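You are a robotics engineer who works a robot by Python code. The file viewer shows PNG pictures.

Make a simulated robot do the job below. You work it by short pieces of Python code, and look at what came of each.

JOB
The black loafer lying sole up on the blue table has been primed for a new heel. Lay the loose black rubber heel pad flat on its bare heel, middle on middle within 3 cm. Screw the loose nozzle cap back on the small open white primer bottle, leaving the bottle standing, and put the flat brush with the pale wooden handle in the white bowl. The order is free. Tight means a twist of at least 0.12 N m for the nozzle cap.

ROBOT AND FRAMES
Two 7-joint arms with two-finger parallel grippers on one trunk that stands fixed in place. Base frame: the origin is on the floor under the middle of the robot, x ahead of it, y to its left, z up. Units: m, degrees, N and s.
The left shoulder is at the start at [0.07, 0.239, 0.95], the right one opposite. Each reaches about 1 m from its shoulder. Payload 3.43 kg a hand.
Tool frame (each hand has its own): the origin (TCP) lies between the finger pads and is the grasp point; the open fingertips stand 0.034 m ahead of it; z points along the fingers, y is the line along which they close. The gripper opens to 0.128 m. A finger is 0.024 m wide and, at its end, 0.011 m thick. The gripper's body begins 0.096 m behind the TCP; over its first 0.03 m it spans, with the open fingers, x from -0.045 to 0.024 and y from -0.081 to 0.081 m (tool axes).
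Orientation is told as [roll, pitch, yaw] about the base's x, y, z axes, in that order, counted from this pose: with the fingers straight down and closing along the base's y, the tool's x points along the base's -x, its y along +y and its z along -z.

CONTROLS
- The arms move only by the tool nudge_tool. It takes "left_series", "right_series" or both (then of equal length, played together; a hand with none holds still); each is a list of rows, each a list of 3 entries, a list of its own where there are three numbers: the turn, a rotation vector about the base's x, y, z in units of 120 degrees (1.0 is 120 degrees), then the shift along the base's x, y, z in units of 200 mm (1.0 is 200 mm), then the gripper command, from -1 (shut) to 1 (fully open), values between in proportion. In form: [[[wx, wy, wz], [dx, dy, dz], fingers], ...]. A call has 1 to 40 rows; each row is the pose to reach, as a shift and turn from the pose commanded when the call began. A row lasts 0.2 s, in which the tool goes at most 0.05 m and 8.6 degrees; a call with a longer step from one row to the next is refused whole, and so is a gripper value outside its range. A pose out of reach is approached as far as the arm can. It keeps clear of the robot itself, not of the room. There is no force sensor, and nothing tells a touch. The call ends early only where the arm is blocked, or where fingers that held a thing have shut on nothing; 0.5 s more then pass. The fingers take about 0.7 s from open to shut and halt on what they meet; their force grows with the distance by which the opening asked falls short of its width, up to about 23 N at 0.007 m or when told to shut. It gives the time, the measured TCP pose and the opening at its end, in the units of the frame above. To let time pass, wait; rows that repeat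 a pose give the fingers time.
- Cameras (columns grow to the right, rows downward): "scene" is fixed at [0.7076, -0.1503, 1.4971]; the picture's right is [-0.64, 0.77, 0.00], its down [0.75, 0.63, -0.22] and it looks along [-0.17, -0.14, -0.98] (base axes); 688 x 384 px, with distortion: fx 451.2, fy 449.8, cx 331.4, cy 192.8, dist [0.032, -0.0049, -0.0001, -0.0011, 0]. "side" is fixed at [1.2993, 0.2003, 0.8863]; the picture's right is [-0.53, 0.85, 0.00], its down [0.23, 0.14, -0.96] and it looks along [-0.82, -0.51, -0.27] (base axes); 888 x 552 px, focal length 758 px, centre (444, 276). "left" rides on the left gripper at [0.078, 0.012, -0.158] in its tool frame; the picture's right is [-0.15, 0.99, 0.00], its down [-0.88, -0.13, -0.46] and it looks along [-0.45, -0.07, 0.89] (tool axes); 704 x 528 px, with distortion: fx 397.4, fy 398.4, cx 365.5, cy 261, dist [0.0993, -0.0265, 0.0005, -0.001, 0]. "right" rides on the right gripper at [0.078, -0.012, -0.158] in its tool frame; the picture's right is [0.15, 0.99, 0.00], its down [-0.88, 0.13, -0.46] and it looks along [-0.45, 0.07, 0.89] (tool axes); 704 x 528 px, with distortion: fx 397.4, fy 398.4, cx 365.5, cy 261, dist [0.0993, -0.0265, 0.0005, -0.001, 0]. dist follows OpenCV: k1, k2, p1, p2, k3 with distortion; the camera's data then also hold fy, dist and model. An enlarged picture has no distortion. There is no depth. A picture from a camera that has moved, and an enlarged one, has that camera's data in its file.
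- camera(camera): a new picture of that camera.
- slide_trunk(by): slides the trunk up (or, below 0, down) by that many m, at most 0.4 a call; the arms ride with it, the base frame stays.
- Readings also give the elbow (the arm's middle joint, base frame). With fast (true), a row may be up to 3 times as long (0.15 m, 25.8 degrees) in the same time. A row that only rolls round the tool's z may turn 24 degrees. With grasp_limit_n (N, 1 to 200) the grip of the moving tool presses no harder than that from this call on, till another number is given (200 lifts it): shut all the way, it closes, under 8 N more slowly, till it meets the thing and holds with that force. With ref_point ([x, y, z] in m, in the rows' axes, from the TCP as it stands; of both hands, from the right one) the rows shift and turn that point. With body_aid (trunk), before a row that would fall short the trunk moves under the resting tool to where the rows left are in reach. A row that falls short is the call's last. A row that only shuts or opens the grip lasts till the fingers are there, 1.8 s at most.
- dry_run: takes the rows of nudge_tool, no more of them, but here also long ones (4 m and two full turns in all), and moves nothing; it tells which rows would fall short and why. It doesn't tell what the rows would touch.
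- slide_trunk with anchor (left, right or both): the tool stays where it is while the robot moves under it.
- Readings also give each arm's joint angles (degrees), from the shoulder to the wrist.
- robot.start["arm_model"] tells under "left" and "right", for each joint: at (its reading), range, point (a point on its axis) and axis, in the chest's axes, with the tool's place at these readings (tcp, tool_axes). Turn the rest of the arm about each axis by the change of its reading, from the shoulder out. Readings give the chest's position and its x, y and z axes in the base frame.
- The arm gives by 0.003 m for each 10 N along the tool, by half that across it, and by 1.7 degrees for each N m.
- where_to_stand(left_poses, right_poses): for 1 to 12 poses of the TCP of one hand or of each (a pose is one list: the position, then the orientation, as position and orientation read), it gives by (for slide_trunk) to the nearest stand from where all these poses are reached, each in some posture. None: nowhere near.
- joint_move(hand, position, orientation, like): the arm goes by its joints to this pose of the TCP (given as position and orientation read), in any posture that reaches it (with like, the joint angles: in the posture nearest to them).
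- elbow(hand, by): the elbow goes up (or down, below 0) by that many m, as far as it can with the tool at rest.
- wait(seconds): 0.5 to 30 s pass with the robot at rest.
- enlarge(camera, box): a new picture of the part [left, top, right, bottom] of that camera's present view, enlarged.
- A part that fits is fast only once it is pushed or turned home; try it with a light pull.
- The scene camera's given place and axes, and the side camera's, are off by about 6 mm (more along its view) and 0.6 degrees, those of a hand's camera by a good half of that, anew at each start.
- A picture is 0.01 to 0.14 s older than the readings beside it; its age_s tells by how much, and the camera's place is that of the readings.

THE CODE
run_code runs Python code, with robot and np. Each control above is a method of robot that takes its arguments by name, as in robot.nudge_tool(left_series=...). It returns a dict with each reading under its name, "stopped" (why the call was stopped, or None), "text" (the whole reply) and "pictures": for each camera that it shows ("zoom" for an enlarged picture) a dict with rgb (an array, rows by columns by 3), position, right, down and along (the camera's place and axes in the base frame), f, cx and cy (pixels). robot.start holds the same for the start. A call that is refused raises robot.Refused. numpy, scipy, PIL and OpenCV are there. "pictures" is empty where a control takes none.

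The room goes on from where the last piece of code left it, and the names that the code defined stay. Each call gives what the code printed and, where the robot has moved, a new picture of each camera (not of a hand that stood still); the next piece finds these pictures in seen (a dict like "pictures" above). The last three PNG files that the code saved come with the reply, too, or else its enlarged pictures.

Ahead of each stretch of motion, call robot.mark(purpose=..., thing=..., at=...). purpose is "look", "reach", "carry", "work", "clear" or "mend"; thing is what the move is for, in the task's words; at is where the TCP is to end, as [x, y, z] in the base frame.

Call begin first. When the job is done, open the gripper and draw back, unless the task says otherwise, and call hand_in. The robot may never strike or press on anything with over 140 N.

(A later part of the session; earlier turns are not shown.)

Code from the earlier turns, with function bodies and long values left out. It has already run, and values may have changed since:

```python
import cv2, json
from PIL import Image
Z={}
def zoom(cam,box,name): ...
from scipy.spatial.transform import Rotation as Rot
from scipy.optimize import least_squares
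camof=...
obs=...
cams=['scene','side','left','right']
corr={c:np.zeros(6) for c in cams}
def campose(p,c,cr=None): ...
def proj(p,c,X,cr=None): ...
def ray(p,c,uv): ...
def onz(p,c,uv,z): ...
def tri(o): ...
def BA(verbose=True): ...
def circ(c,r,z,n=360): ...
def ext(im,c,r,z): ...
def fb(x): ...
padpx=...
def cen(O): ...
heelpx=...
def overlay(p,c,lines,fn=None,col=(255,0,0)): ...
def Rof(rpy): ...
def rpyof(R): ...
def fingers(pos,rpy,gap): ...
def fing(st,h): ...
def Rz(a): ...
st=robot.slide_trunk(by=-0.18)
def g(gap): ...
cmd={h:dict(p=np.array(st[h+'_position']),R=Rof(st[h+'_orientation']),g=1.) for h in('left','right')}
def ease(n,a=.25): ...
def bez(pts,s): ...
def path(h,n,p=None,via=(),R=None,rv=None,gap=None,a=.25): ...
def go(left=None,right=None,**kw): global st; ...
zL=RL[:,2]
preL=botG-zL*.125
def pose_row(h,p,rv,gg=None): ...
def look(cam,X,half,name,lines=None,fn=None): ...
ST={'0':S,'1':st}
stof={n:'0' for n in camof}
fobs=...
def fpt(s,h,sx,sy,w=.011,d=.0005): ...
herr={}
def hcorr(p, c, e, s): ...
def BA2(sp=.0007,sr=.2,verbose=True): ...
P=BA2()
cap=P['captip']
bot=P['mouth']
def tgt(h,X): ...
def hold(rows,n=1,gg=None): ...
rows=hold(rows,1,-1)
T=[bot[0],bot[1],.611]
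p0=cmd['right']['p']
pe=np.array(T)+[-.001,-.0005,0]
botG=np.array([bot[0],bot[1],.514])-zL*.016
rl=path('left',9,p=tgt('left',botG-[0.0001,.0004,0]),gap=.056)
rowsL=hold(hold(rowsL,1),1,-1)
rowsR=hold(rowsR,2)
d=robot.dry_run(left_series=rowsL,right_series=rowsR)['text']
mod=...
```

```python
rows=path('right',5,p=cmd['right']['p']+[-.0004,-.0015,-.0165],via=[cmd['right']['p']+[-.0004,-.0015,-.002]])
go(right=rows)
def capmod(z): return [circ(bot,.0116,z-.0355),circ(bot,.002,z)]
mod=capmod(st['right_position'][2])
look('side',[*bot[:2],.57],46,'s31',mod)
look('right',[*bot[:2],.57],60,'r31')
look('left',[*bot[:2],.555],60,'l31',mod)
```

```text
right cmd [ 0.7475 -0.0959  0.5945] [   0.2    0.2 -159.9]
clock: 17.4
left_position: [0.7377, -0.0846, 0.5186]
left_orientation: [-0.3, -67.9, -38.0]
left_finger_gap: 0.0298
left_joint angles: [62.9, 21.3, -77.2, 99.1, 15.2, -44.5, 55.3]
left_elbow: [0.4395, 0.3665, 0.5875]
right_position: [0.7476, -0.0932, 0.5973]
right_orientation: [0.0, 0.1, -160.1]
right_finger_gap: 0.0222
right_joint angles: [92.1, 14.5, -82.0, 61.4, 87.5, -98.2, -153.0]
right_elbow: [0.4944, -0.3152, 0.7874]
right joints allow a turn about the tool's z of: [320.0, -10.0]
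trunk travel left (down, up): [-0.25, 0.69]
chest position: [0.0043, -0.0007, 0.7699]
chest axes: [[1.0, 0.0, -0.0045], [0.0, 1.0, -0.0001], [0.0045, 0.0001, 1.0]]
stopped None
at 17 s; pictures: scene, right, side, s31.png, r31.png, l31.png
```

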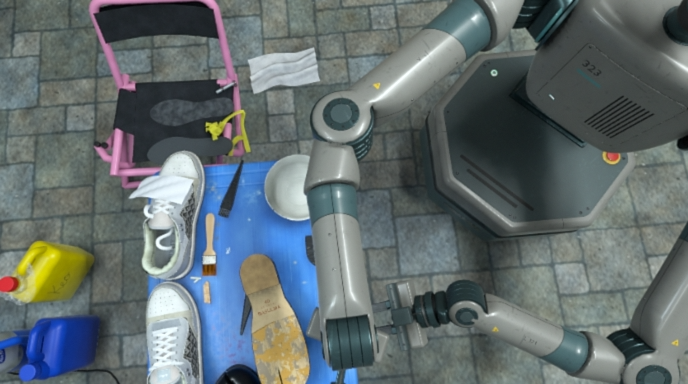

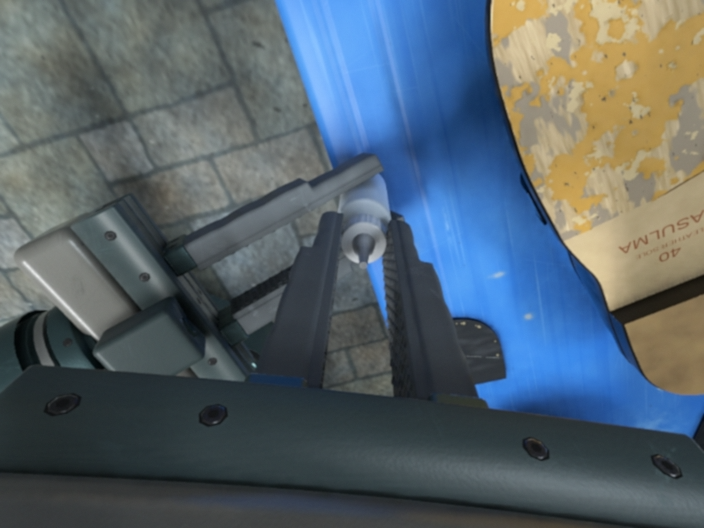

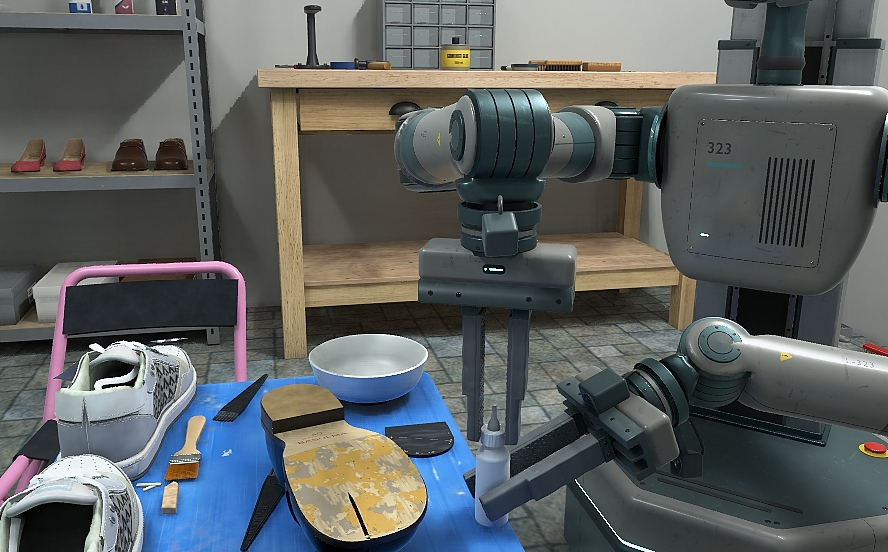

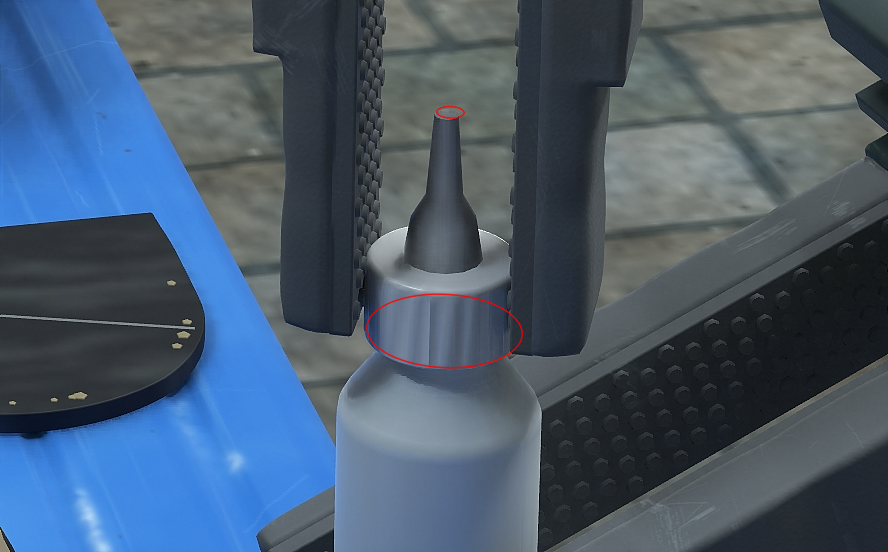

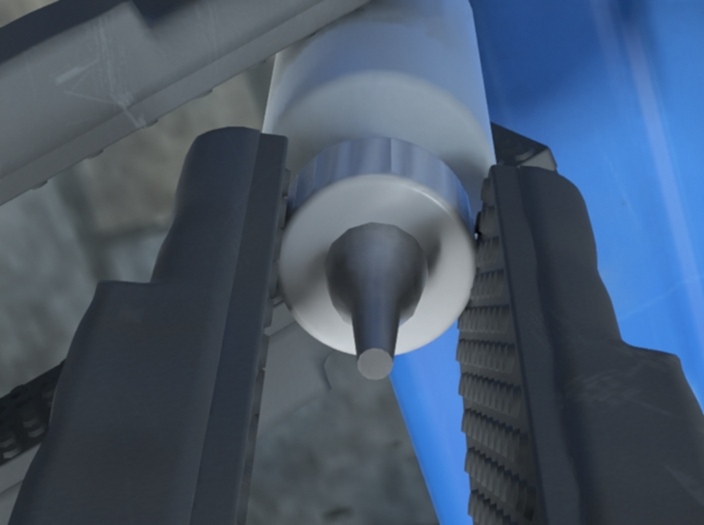

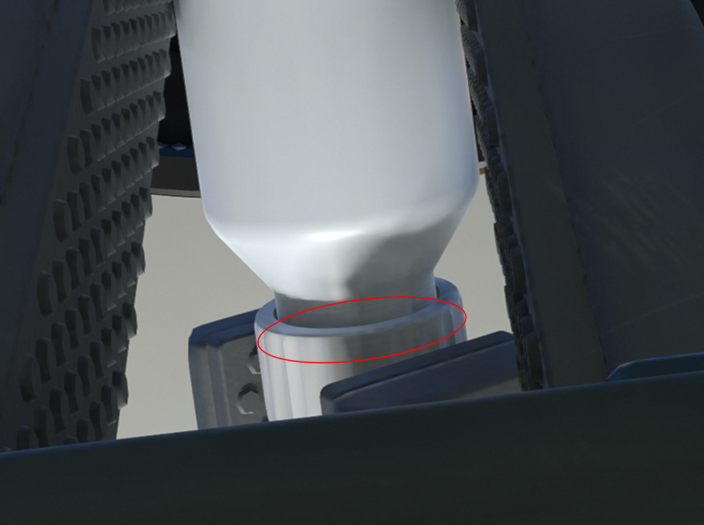

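```python
robot.mark(purpose='work',thing='nozzle cap',at=[float(bot[0]),float(bot[1]),.595])
zt=cmd['right']['R'][:,2]
rows=path('right',22,rv=zt*300,a=.15)
go(right=rows)
mod=capmod(.5973)
look('side',[*bot[:2],.57],46,'s32',mod)
look('right',[*bot[:2],.57],60,'r32')
look('left',[*bot[:2],.555],60,'l32',mod)
```

```text
right cmd [ 0.7475 -0.0959  0.5945] [  0.2732  -0.0732 -99.9005]
clock: 22.2
left_position: [0.7355, -0.0841, 0.5185]
left_orientation: [0.1, -68.0, -38.9]
left_finger_gap: 0.0288
left_joint angles: [63.4, 21.5, -77.6, 99.2, 15.6, -43.8, 55.3]
left_elbow: [0.4414, 0.3685, 0.5909]
right_position: [0.748, -0.0948, 0.5955]
right_orientation: [0.1, -0.5, -99.6]
right_finger_gap: 0.0224
right_joint angles: [90.3, 13.9, -78.1, 61.3, 83.9, -100.7, 146.3]
right_elbow: [0.4932, -0.3123, 0.7779]
right joints allow a turn about the tool's z of: [20.0, -310.0]
trunk travel left (down, up): [-0.25, 0.69]
chest position: [0.0048, -0.0004, 0.7677]
chest axes: [[1.0, 0.0, -0.005], [0.0, 1.0, -0.0001], [0.005, 0.0001, 1.0]]
stopped None
at 22 s; pictures: scene, right, side, s32.png, r32.png, l32.png
```

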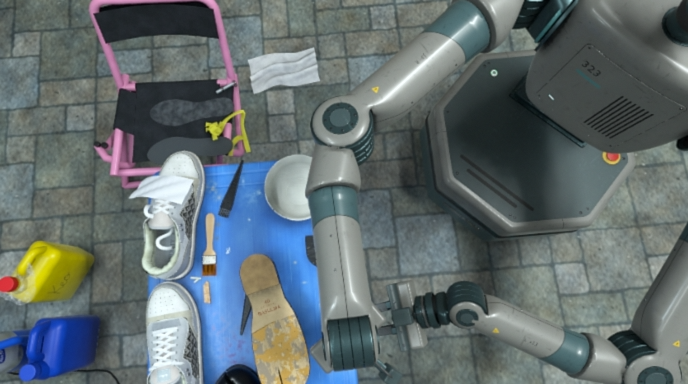

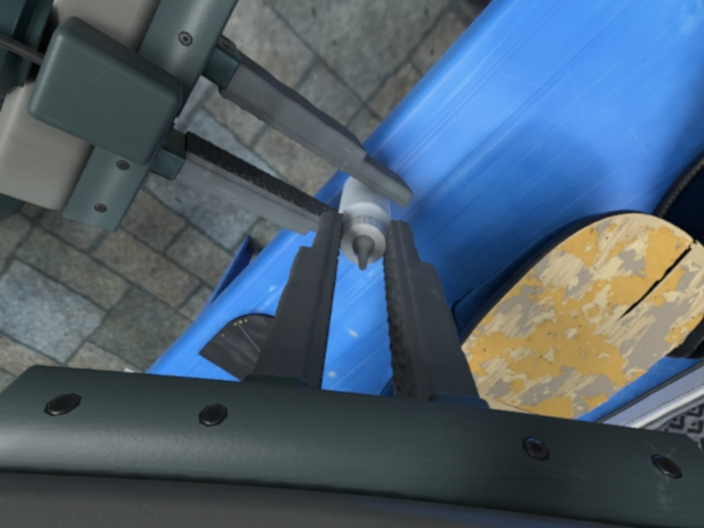

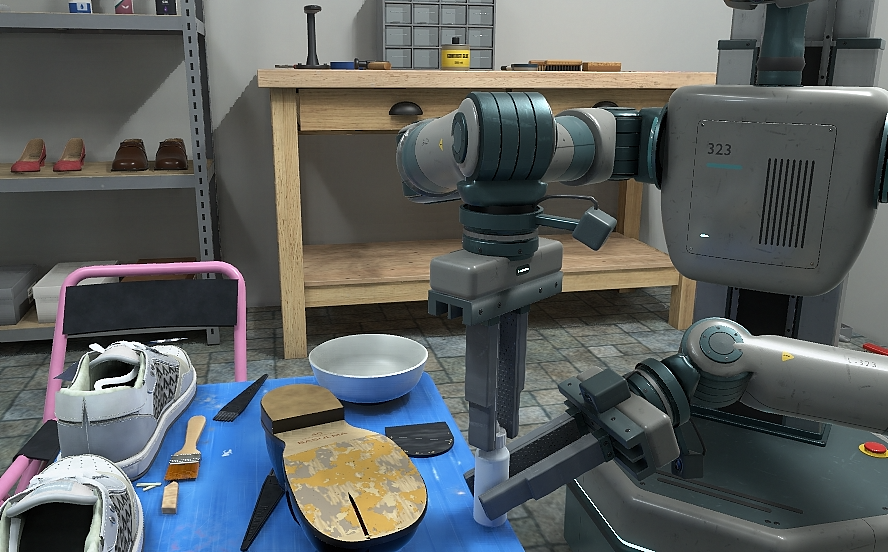

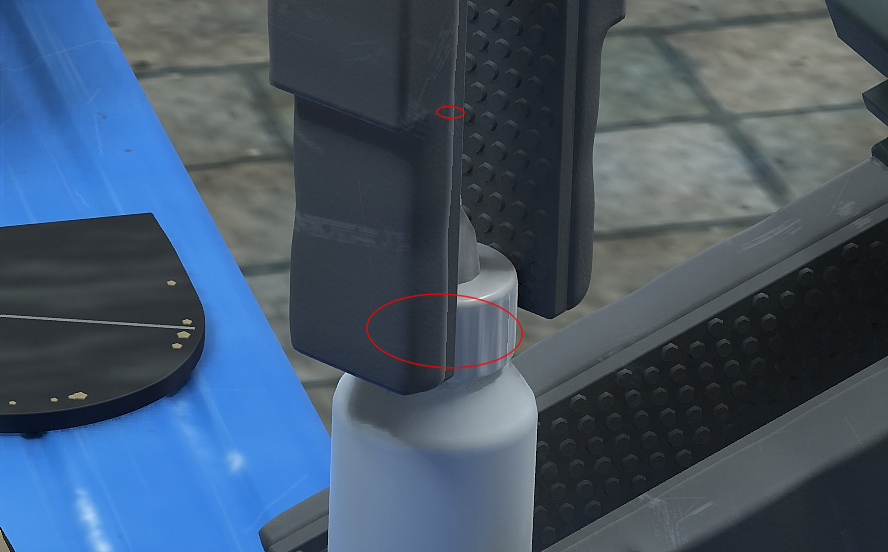

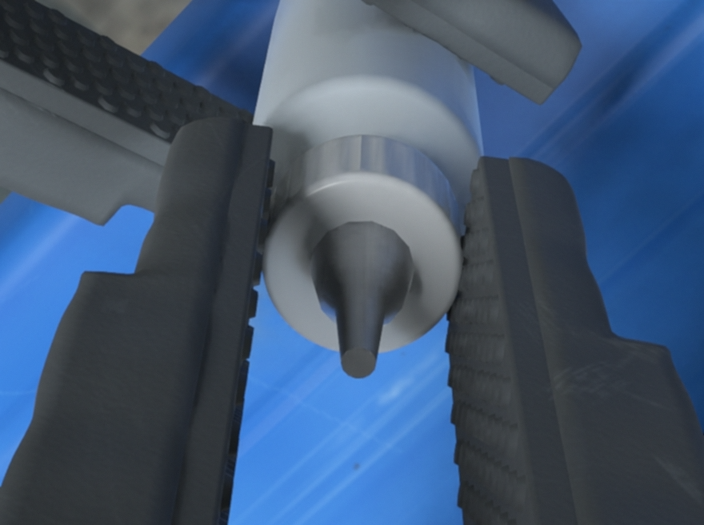

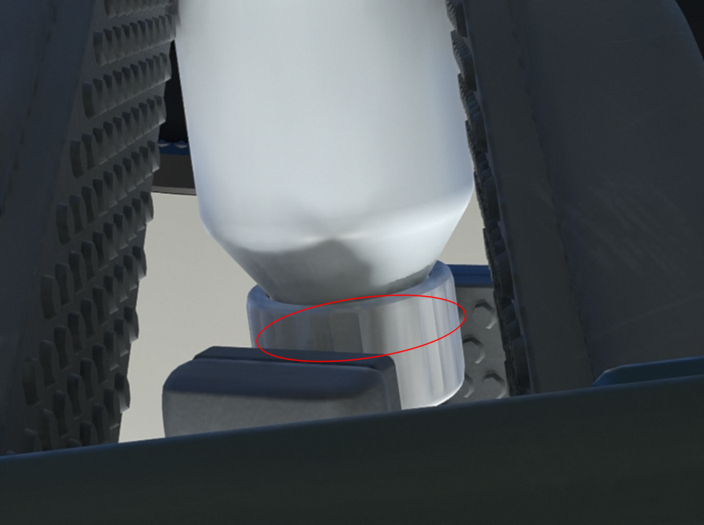

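```python
ST32=st
print(seen.keys())
import os;print(sorted(os.listdir('.'))[-60:])
print({k:v for k,v in Z['l30'].items() if k!='rgb'})
q=look('left',[*bot[:2],.56],110,'l33');print({k:v for k,v in q.items() if k!='rgb'})
Image.fromarray(np.hstack([Z['l30']['rgb'],q['rgb']])).save('a.png')
a=Z['r31']['rgb'][110:400,250:510];b=Z['r32']['rgb'][101:391,235:495]
Image.fromarray(cv2.resize(np.clip(np.hstack([a,b])*1.6,0,255).astype(np.uint8),None,fx=2.5,fy=2.5,interpolation=cv2.INTER_CUBIC)).save('b.png')
```

```text
dict_keys(['scene', 'right', 'left', 'side'])
['.link', '.mark', '.new', '.shown', 'a.png', 'b.png', 'c.png', 'l10.png', 'l20.png', 'l30.png', 'l31.png', 'l32.png', 'now.json', 'pics', 'printed.txt', 'r10.png', 'r20.png', 'r30.png', 'r31.png', 'r32.png', 's10.png', 's20.png', 's30.png', 's31.png', 's32.png']
{'position': array([0.605 , 0.0337, 0.5071]), 'right': array([0.6554, 0.7436, 0.1328]), 'down': array([-0.151 , -0.0432,  0.9875]), 'along': array([ 0.7401, -0.6673,  0.0839]), 'f': 966.8, 'cx': 328.1, 'cy': 80.0, 'age_s': 0.127}
{'position': array([0.6064, 0.034 , 0.5073]), 'right': array([0.6627, 0.7363, 0.1364]), 'down': array([-0.1558, -0.0426,  0.9869]), 'along': array([ 0.7325, -0.6753,  0.0865]), 'f': 964.3, 'cx': 322.2, 'cy': 82.7, 'age_s': 0.12}
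at 22 s; pictures: l33.png, a.png, b.png
```

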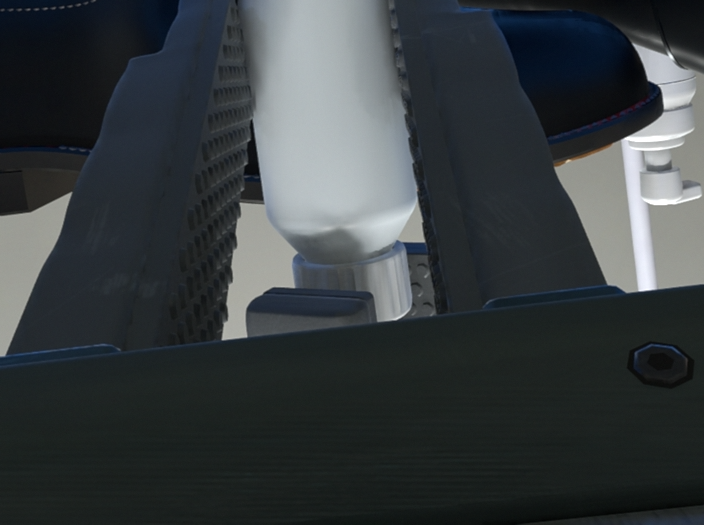

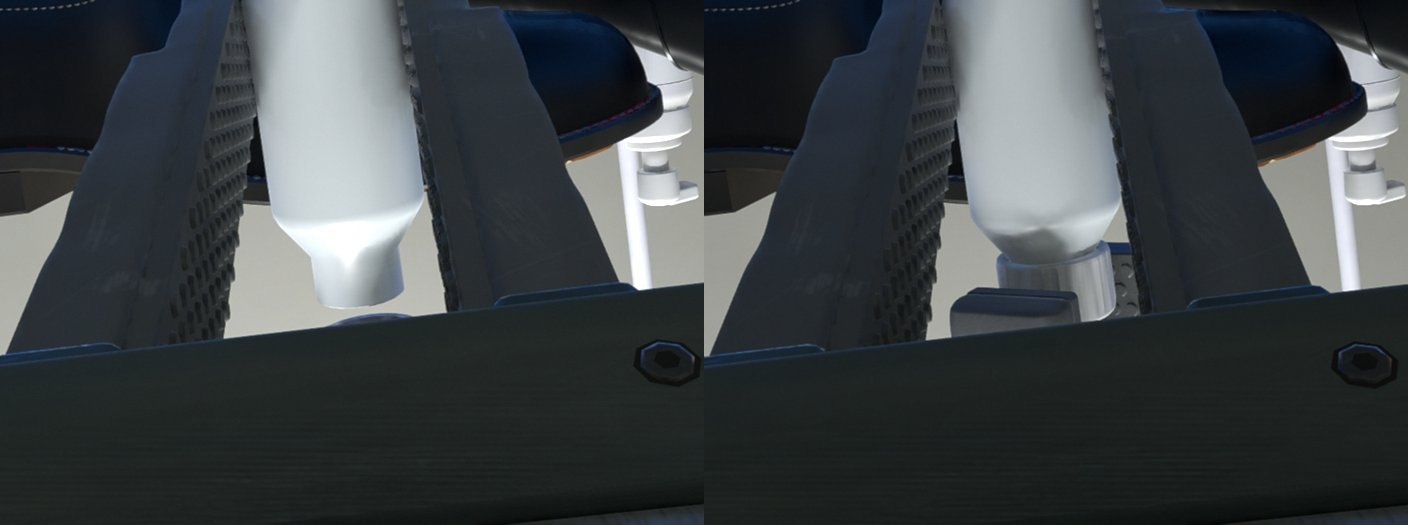

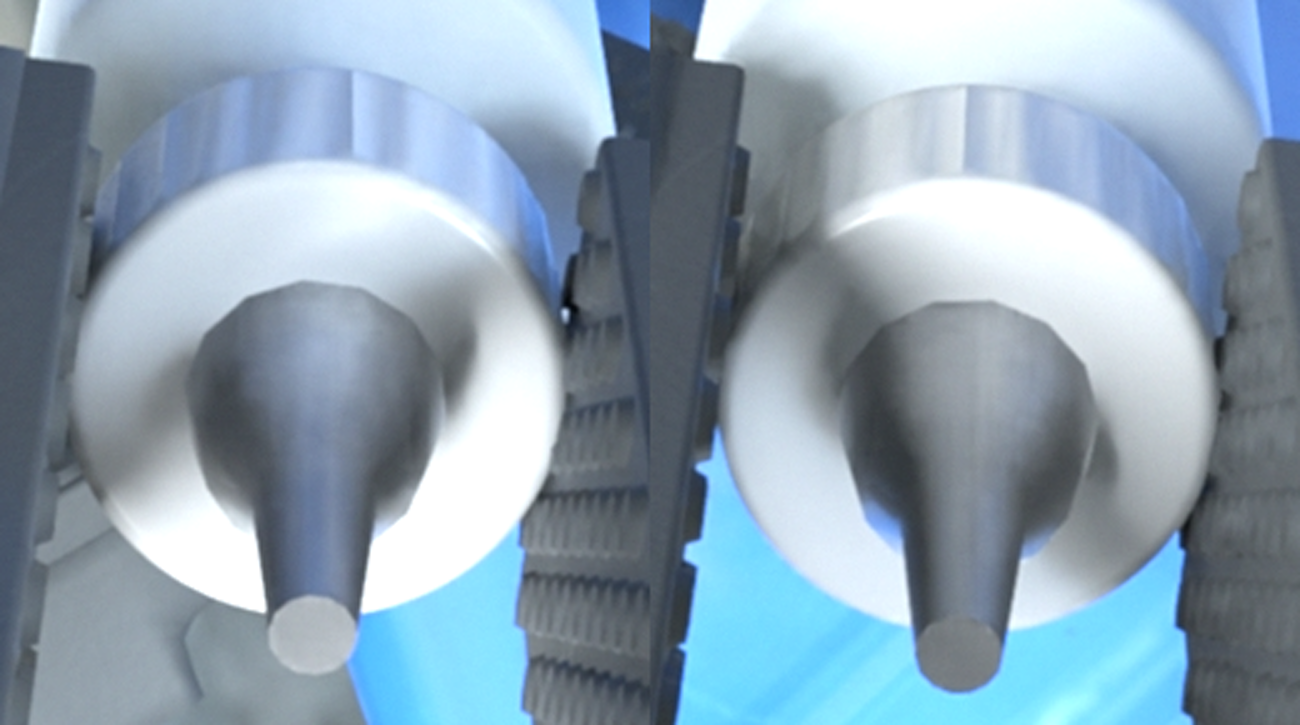

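```python
def Zc(im): return hcorr(Z[im],camof[im],herr[stof[im],camof[im]],ST[stof[im]]) if camof[im] in('left','right') and im in stof else Z[im]
padO=np.array([onz(Zc('l2'),'left',u,.4848) for u in padpx]);padC=cen(padO)
heelO=np.array([onz(Zc('l3'),'left',u,.5624) for u in heelpx]);heelC=cen(heelO)
def axis(a,b,c):
    d=(b-a)[:2];n=np.array([-d[1],d[0]]);n/=np.linalg.norm(n)
    if n@(c-a[:2])<0:n=-n
    return n
pa=axis(P['padA'],P['padB'],padC);ha=axis(P['heel1'],P['heel2'],heelC)
print(padC,heelC,np.degrees(np.arctan2(pa[1],pa[0])),np.degrees(np.arctan2(ha[1],ha[0])))
for O,c,a in((padO,padC,pa),(heelO,heelC,ha)):
    print(((O[:,:2]-c)@np.array([a,[-a[1],a[0]]]).T*1000).round(1).tolist())
def seq(h,items):
    return [pose_row(h,p,rv) for p,rv in items]
y0=-99.9
for yp,yh in((-135.2,58.9),(44.8,-121.1)):
    rows=seq('right',[([*bot[:2],.645],[0,0,0]),([*padC,.57],[0,0,yp-y0]),([*padC,.515],[0,0,yp-y0]),([*padC,.63],[0,0,yp-y0]),([*heelC,.63],[0,0,yh-y0]),([*heelC,.597],[0,0,yh-y0])])
    print(yp,robot.dry_run(right_series=rows)['text'])
```

```text
[ 0.6551 -0.2356] [ 0.7817 -0.2984] 44.886271092228476 -121.06878418013098
[[-33.1, 35.8], [-18.3, 36.3], [1.7, 37.0], [12.7, 35.3], [23.7, 30.4], [32.3, 22.5], [37.7, 12.9], [40.0, 1.8], [38.3, -11.5], [33.0, -22.6], [24.8, -30.5], [15.7, -34.8], [5.6, -36.3], [-14.0, -36.1], [-33.4, -35.5]]
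[[-33.6, -35.7], [-14.7, -36.0], [5.3, -35.8], [16.4, -33.4], [25.9, -28.5], [34.5, -18.8], [40.0, -5.5], [40.4, 6.9], [36.2, 19.4], [27.7, 28.6], [14.0, 34.4], [-7.2, 36.1], [-33.9, 33.8]]
-135.2 right hand would fall short: row 3, 4 (row 3: joint 3, 7 at its end (1 is at the shoulder); short by 0.046 m and 1.0 degrees; another posture of the arm reaches the last pose; with body_aid the robot looks for a place from which the rows are in reach)
44.8 every row is in reach
at 22 s; pictures: scene, side
```

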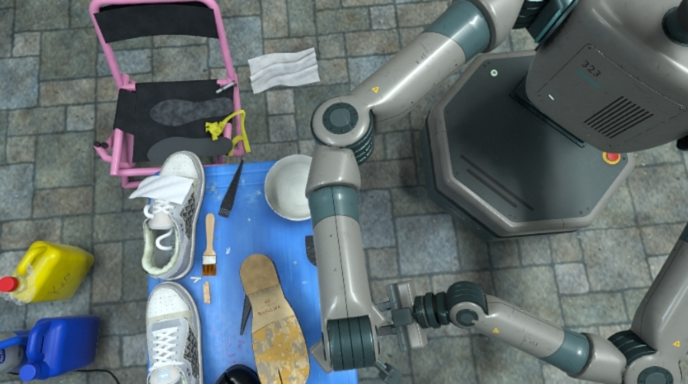

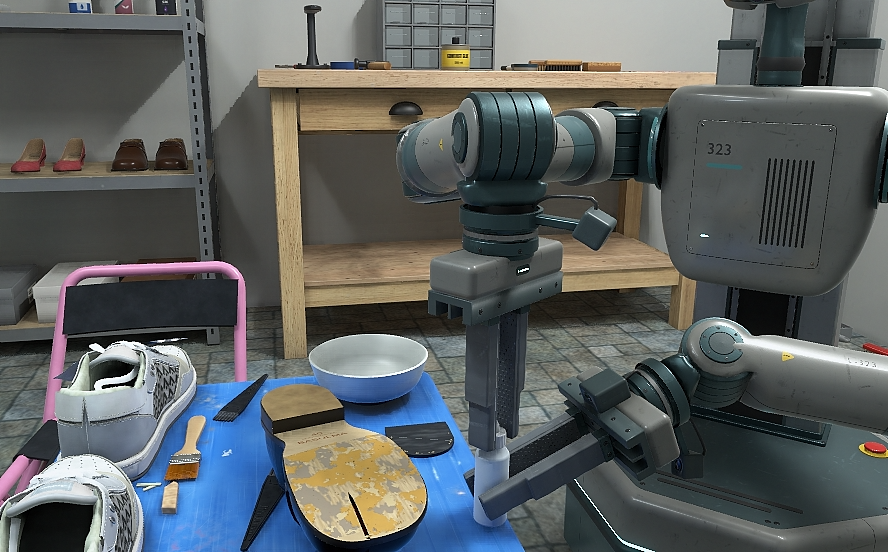

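```python
def still(h,n,gg=None): return [[[0,0,0],[0,0,0],cmd[h]['g'] if gg is None else gg] for _ in range(n)]
robot.mark(purpose='clear',thing='nozzle cap',at=[float(bot[0]),float(bot[1]),.645])
cmd['right']['g']=g(.05)
rowsR=still('right',1)+path('right',4,p=cmd['right']['p']+[0,0,.05],gap=.06)
rowsL=still('left',3)+still('left',1,g(.04))+still('left',1,g(.06))
go(rowsL,rowsR)
padG=padC-pa*.004
robot.mark(purpose='reach',thing='black rubber heel pad',at=[float(padG[0]),float(padG[1]),.5145])
p0=cmd['right']['p']
rowsR=path('right',20,p=[*padG,.535],via=[p0+[-.05,-.075,.01],[*padG,.63]],R=Rof([0,0,44.9]),gap=.096,a=.14)
rowsL=hold(path('left',8,p=preL,gap=.07),12)
d=robot.dry_run(left_series=rowsL,right_series=rowsR)['text'];print(d)
if d.startswith('every') and st['left_finger_gap']>.05:
    go(rowsL,rowsR)
    mod=[padO]+fing(st,'right')
    look('side',[.69,-.19,.52],80,'s40',mod)
    look('right',[*padC,.485],120,'r40',mod)
    look('left',[*padC,.49],60,'l40',mod)
```

```text
left cmd [ 0.738  -0.0836  0.519 ] [ -0. -68. -38.]
right cmd [ 0.7475 -0.0959  0.6445] [  0.2732  -0.0732 -99.9005]
clock: 24.2
left_position: [0.7368, -0.0835, 0.5172]
left_orientation: [-0.4, -67.9, -37.8]
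left_finger_gap: 0.0603
left_joint angles: [63.0, 21.3, -77.4, 99.0, 15.1, -44.4, 55.7]
left_elbow: [0.4394, 0.3674, 0.5911]
right_position: [0.7468, -0.096, 0.6458]
right_orientation: [-0.1, -0.4, -100.1]
right_finger_gap: 0.061
right_joint angles: [94.1, 13.3, -77.3, 59.3, 86.0, -103.9, 146.1]
right_elbow: [0.495, -0.3081, 0.8075]
left joints allow a turn about the tool's z of: [320.0, -160.0]
right joints allow a turn about the tool's z of: [30.0, -310.0]
trunk travel left (down, up): [-0.25, 0.69]
chest position: [0.0028, -0.001, 0.7704]
chest axes: [[1.0, 0.0, -0.005], [0.0, 1.0, 0.0], [0.005, 0.0, 1.0]]
stopped None
every row is in reach
left cmd [ 0.6474 -0.0133  0.5668] [ -0. -68. -38.]
right cmd [ 0.6523 -0.2384  0.535 ] [ 0.   0.  44.9]
clock: 28.6
left_position: [0.6464, -0.013, 0.5684]
left_orientation: [-0.4, -67.8, -37.6]
left_finger_gap: 0.069
left_joint angles: [62.6, 33.3, -75.2, 122.4, 16.5, -56.0, 58.6]
left_elbow: [0.4071, 0.4494, 0.6072]
right_position: [0.6526, -0.2374, 0.536]
right_orientation: [-0.2, -0.1, 44.8]
right_finger_gap: 0.095
right_joint angles: [85.5, 39.4, -82.3, 92.8, 86.4, -94.8, 8.2]
right_elbow: [0.4218, -0.4873, 0.7484]
left joints allow a turn about the tool's z of: [310.0, -180.0]
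right joints allow a turn about the tool's z of: [160.0, -180.0]
trunk travel left (down, up): [-0.25, 0.69]
chest position: [0.0037, 0.0001, 0.7702]
chest axes: [[1.0, 0.0, -0.0043], [0.0, 1.0, 0.0004], [0.0043, -0.0004, 1.0]]
stopped None
at 29 s; pictures: scene, right, left, side, s40.png, r40.png, l40.png
```

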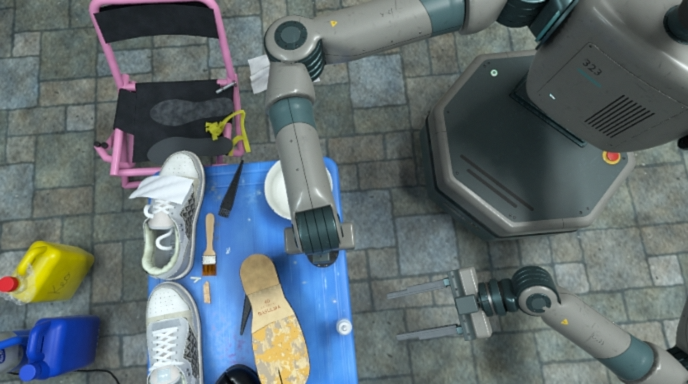

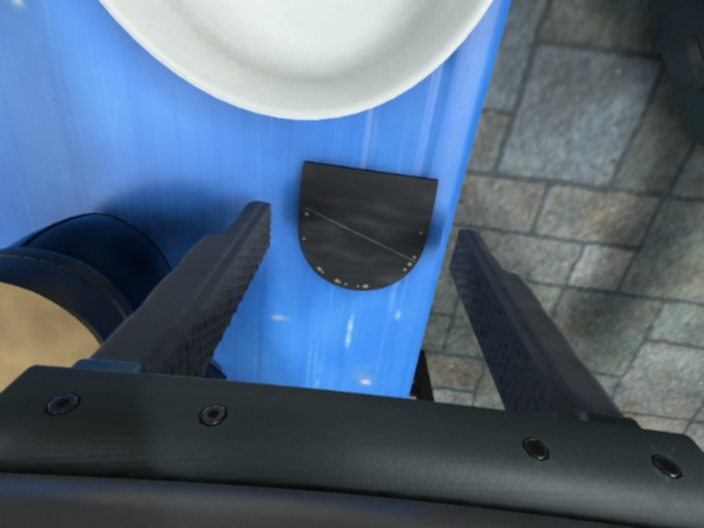

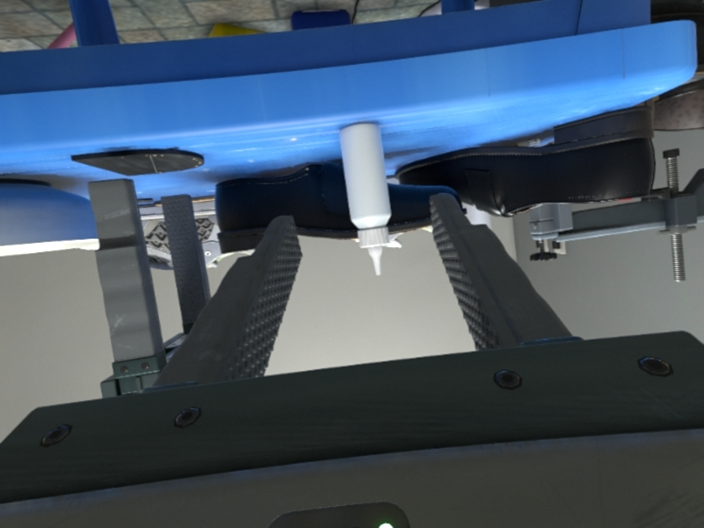

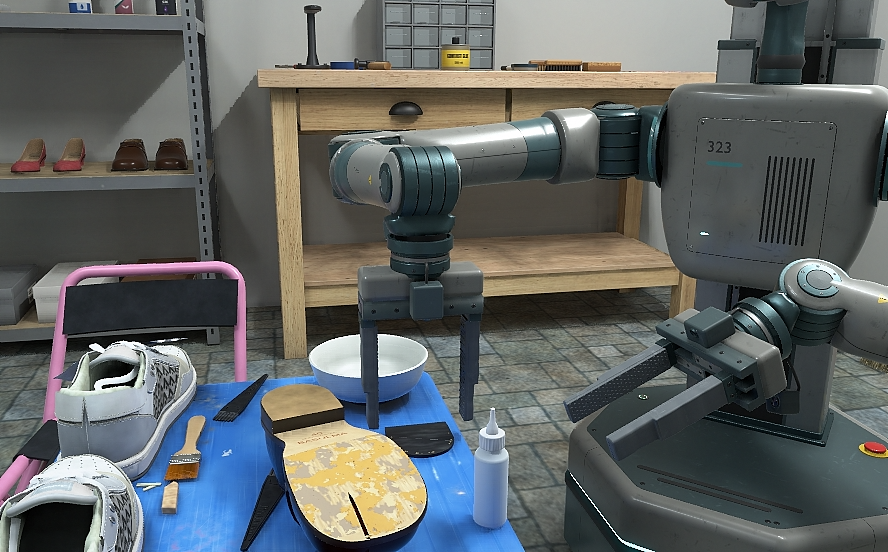

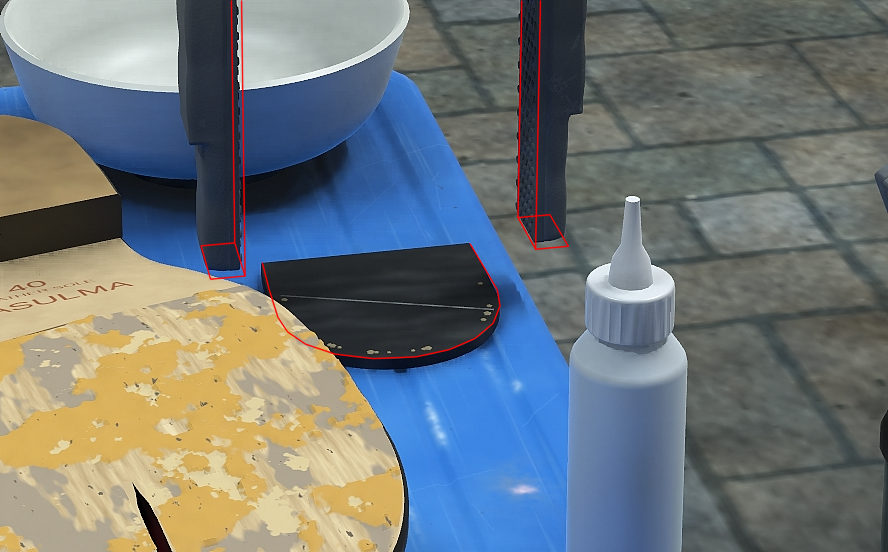

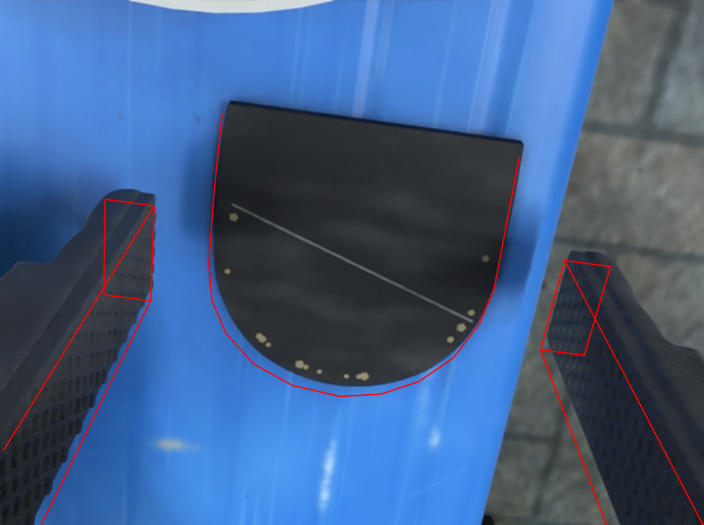

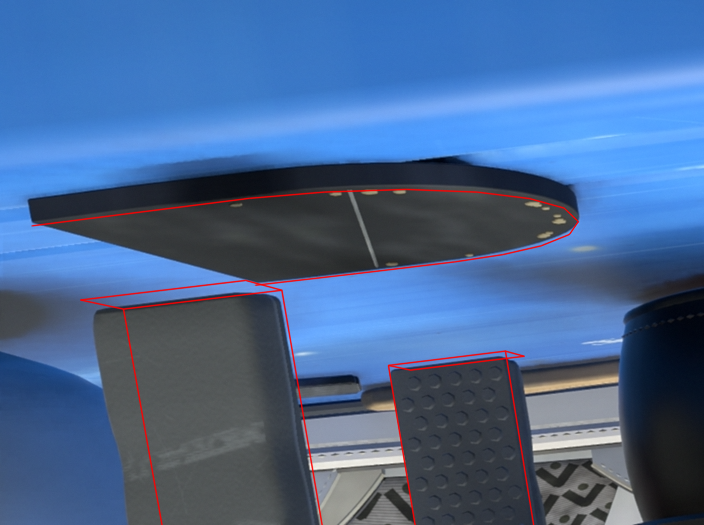

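```python
go(right=path('right',4,p=cmd['right']['p']+[0,0,-.0213],gap=.086))
mod=[padO]
look('side',[*padC,.49],46,'s41',mod)
look('left',[*padC,.49],50,'l41',mod)
```

```text
right cmd [ 0.6523 -0.2384  0.5137] [ 0.   0.  44.9]
clock: 30.1
left_position: [0.6465, -0.013, 0.5683]
left_orientation: [-0.4, -67.8, -37.6]
left_finger_gap: 0.069
left_joint angles: [62.6, 33.3, -75.2, 122.4, 16.4, -56.0, 58.6]
left_elbow: [0.4071, 0.4494, 0.6072]
right_position: [0.6525, -0.2362, 0.5139]
right_orientation: [0.0, 0.1, 44.8]
right_finger_gap: 0.0847
right_joint angles: [83.6, 39.2, -82.7, 92.6, 85.0, -93.4, 8.1]
right_elbow: [0.4227, -0.4858, 0.7344]
right joints allow a turn about the tool's z of: [160.0, -180.0]
trunk travel left (down, up): [-0.25, 0.69]
chest position: [0.0038, 0.0001, 0.7702]
chest axes: [[1.0, 0.0, -0.0044], [0.0, 1.0, 0.0004], [0.0044, -0.0004, 1.0]]
stopped None
at 30 s; pictures: scene, right, side, s41.png, l41.png
```

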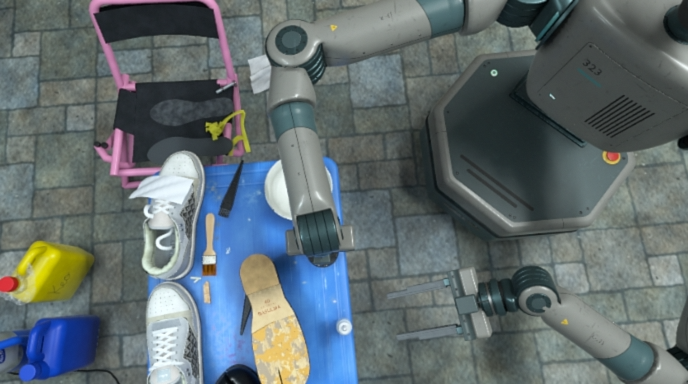

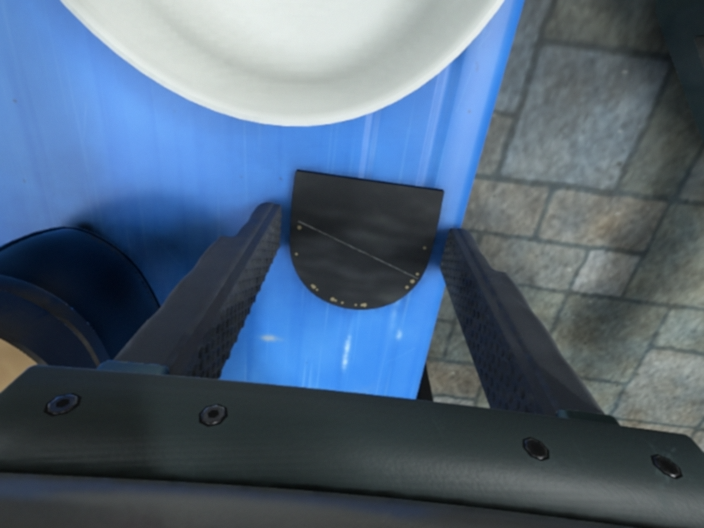

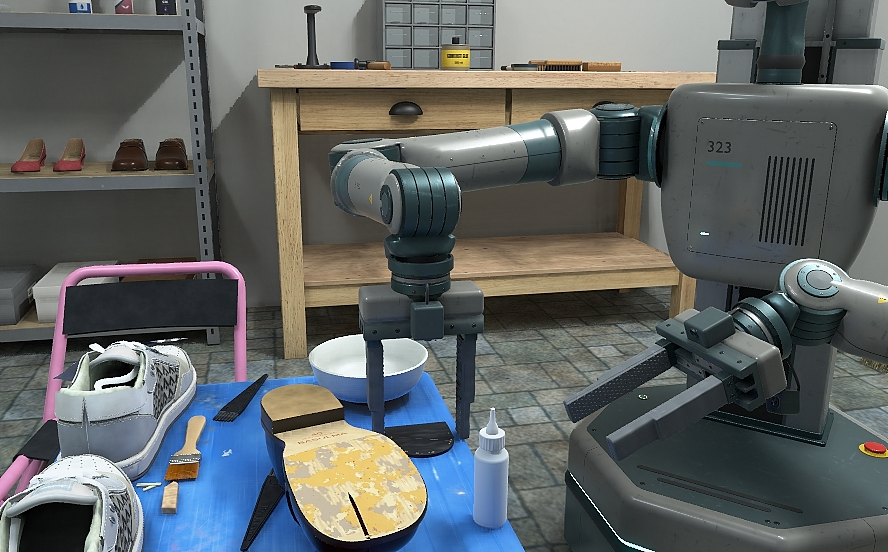

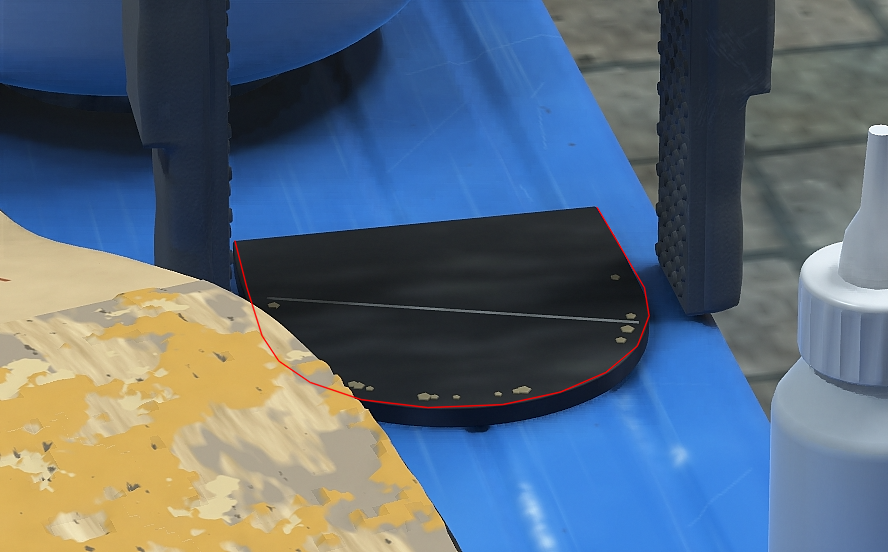

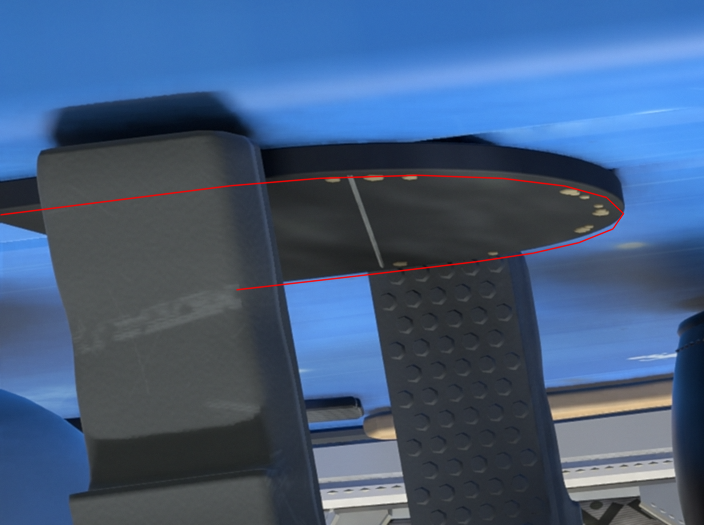

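```python
overlay(Z['l41'],'left',fing(st,'right')+[padO-[0,0,.004]],'a.png');overlay(Z['s41'],'side',fing(st,'right')+[padO-[0,0,.004]],'b.png')
print(tri({'s41':(688,315),'l41':(260,146)}),fpt(st,'right',-1,1))
```

```text
[ 0.6309 -0.198   0.482 ] [ 0.6301 -0.1981  0.4799]
at 30 s; pictures: a.png, b.png
```

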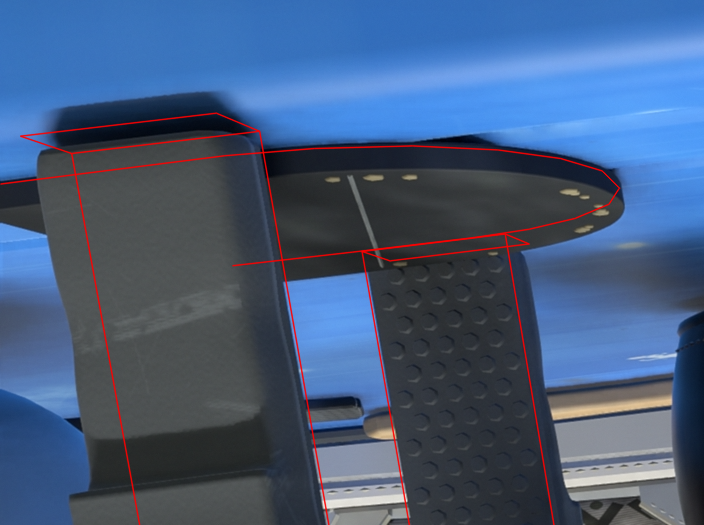

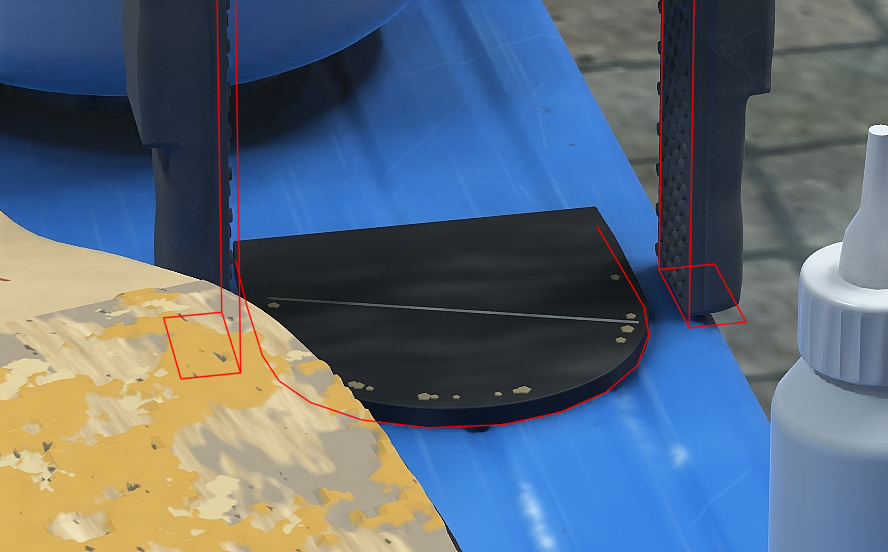

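```python
rows=path('right',1,p=cmd['right']['p']+[0.0003,-0.0003,-.001],gap=.08);rows=hold(rows,1,-1)
go(right=rows,grasp_limit_n=12)
look('side',[*padC,.49],46,'s42',mod)
look('left',[*padC,.49],50,'l42',mod)
look('right',[*padC,.485],110,'r42',mod)
```

```text
right cmd [ 0.6526 -0.2387  0.5127] [ 0.   0.  44.9]
clock: 31.3
left_position: [0.6464, -0.0131, 0.5683]
left_orientation: [-0.4, -67.8, -37.6]
left_finger_gap: 0.069
left_joint angles: [62.6, 33.4, -75.2, 122.4, 16.4, -56.0, 58.6]
left_elbow: [0.4071, 0.4494, 0.6072]
right_position: [0.6523, -0.2384, 0.5144]
right_orientation: [-0.1, 0.0, 44.7]
right_finger_gap: 0.0732
right_joint angles: [83.5, 39.4, -82.6, 92.6, 84.9, -93.2, 8.1]
right_elbow: [0.4202, -0.4872, 0.733]
right joints allow a turn about the tool's z of: [160.0, -180.0]
trunk travel left (down, up): [-0.25, 0.69]
chest position: [0.0036, 0.0001, 0.7702]
chest axes: [[1.0, -0.0001, -0.0041], [0.0001, 1.0, 0.0004], [0.0041, -0.0004, 1.0]]
stopped None
at 31 s; pictures: scene, right, side, s42.png, l42.png, r42.png
```

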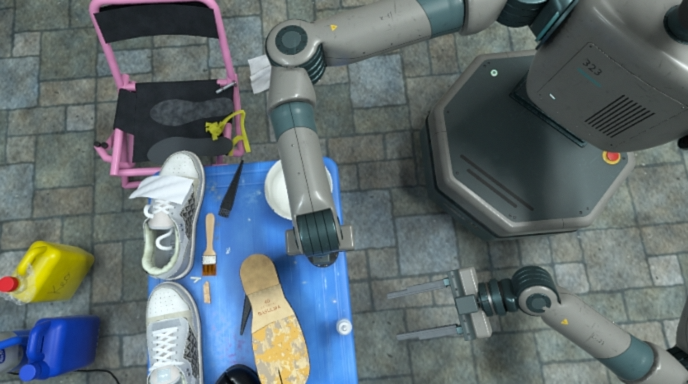

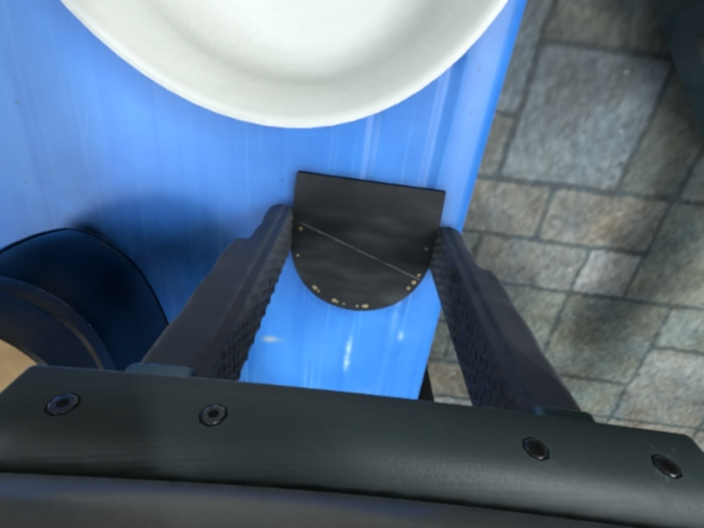

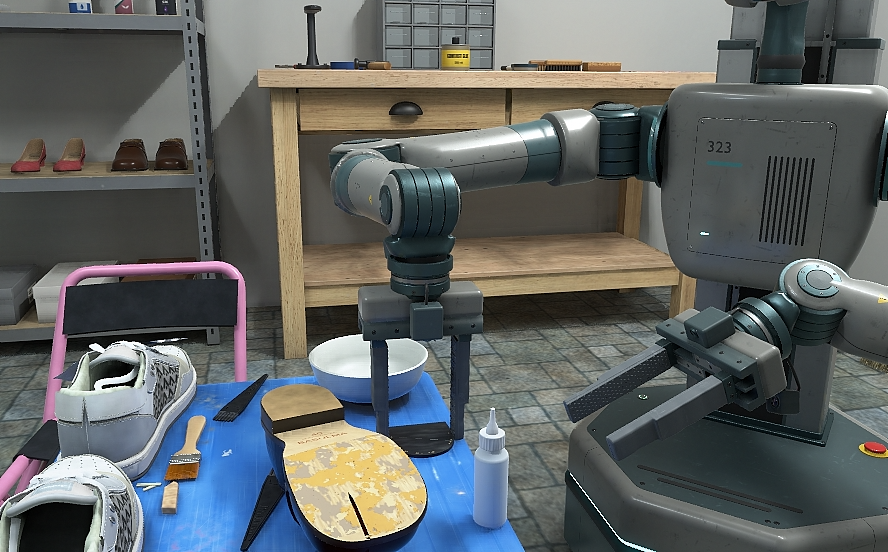

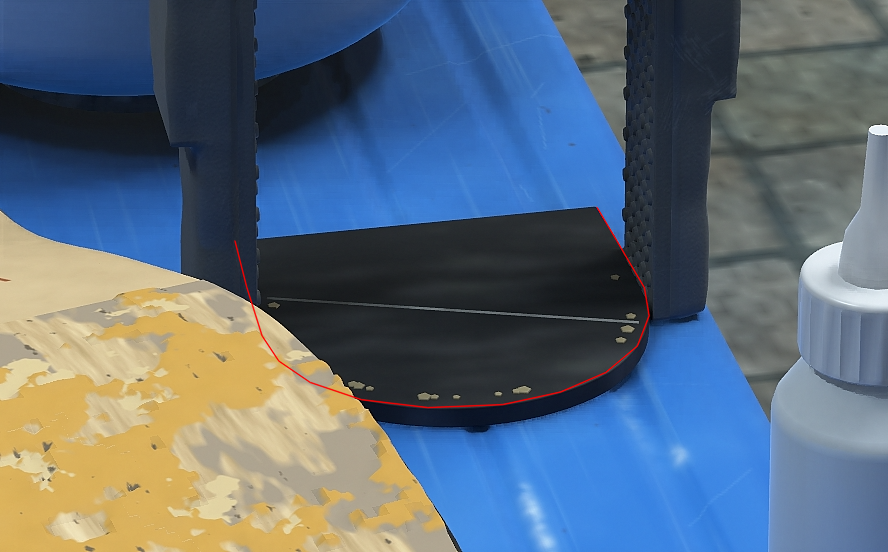

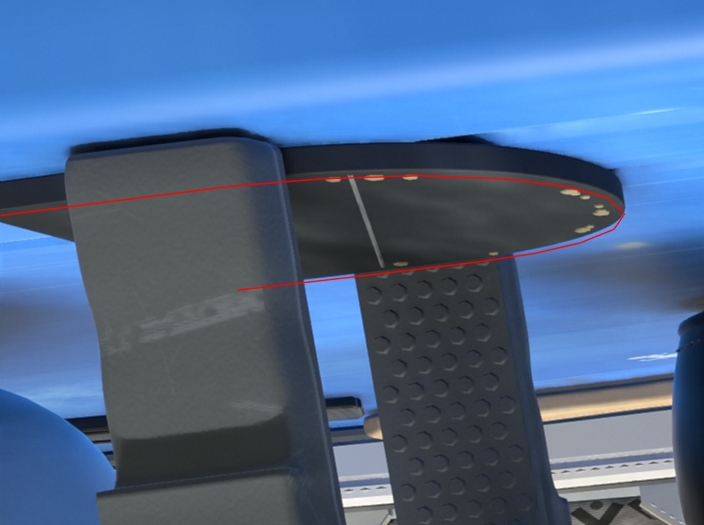

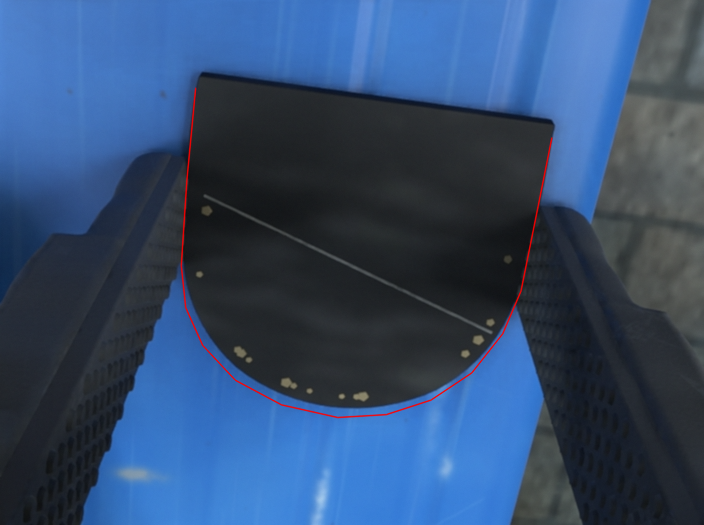

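```python
heelG=heelC-ha*.004
robot.mark(purpose='carry',thing='black rubber heel pad',at=[float(heelG[0]),float(heelG[1]),.596])
p0=cmd['right']['p'];pe=np.array([*heelG,.606])
rows=path('right',23,p=pe,via=[p0+[0,0,.10],p0+[0.01,0,.135],pe+[-.01,0,.045]],rv=[0,0,-165.9],a=.14)
for r in rows[::2]:print(p0+np.array(r[1])*.2,r[0][2]*120)
d=robot.dry_run(right_series=rows)['text'];print(d)
if d.startswith('every'):
    go(right=rows)
    look('side',[*heelC,.565],50,'s50',[heelO+[0,0,.0145]])
    look('right',[*heelC,.57],110,'r50')
    look('left',[*heelC,.565],45,'l50',[heelO+[0,0,.0145]])
```

```text
[ 0.6526 -0.2387  0.5146] -1.301380608722937
[ 0.6528 -0.2388  0.5299] -11.71242547850643
[ 0.654  -0.2391  0.5544] -28.47420771885786
[ 0.6576 -0.2403  0.5786] -45.235989959209284
[ 0.6658 -0.2436  0.6014] -61.99777219956071
[ 0.6806 -0.2499  0.6198] -78.75955443991215
[ 0.7004 -0.2588  0.631 ] -95.52133668026357
[ 0.7223 -0.2688  0.6354] -112.283118920615
[ 0.7446 -0.279   0.6343] -129.04490116096642
[ 0.7659 -0.2885  0.6271] -145.80668340131785
[ 0.7811 -0.2944  0.6131] -160.69447756510826
[ 0.7838 -0.295   0.606 ] -165.9
every row is in reach
right cmd [ 0.7838 -0.295   0.606 ] [   0.    0. -121.]
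clock: 36.5
left_position: [0.6465, -0.013, 0.5683]
left_orientation: [-0.7, -67.8, -37.5]
left_finger_gap: 0.069
left_joint angles: [62.5, 33.4, -75.2, 122.4, 16.3, -56.0, 58.6]
left_elbow: [0.4071, 0.4494, 0.6072]
right_position: [0.7849, -0.294, 0.6059]
right_orientation: [-0.4, -0.3, -121.0]
right_finger_gap: 0.0734
right_joint angles: [91.9, 26.5, -79.5, 51.5, 84.2, -100.1, 145.7]
right_elbow: [0.4642, -0.4038, 0.7931]
right joints allow a turn about the tool's z of: [20.0, -310.0]
trunk travel left (down, up): [-0.25, 0.69]
chest position: [0.0031, -0.0003, 0.7714]
chest axes: [[1.0, 0.0, -0.0047], [0.0, 1.0, 0.0003], [0.0047, -0.0003, 1.0]]
stopped None
at 36 s; pictures: scene, right, side, s50.png, r50.png, l50.png
```

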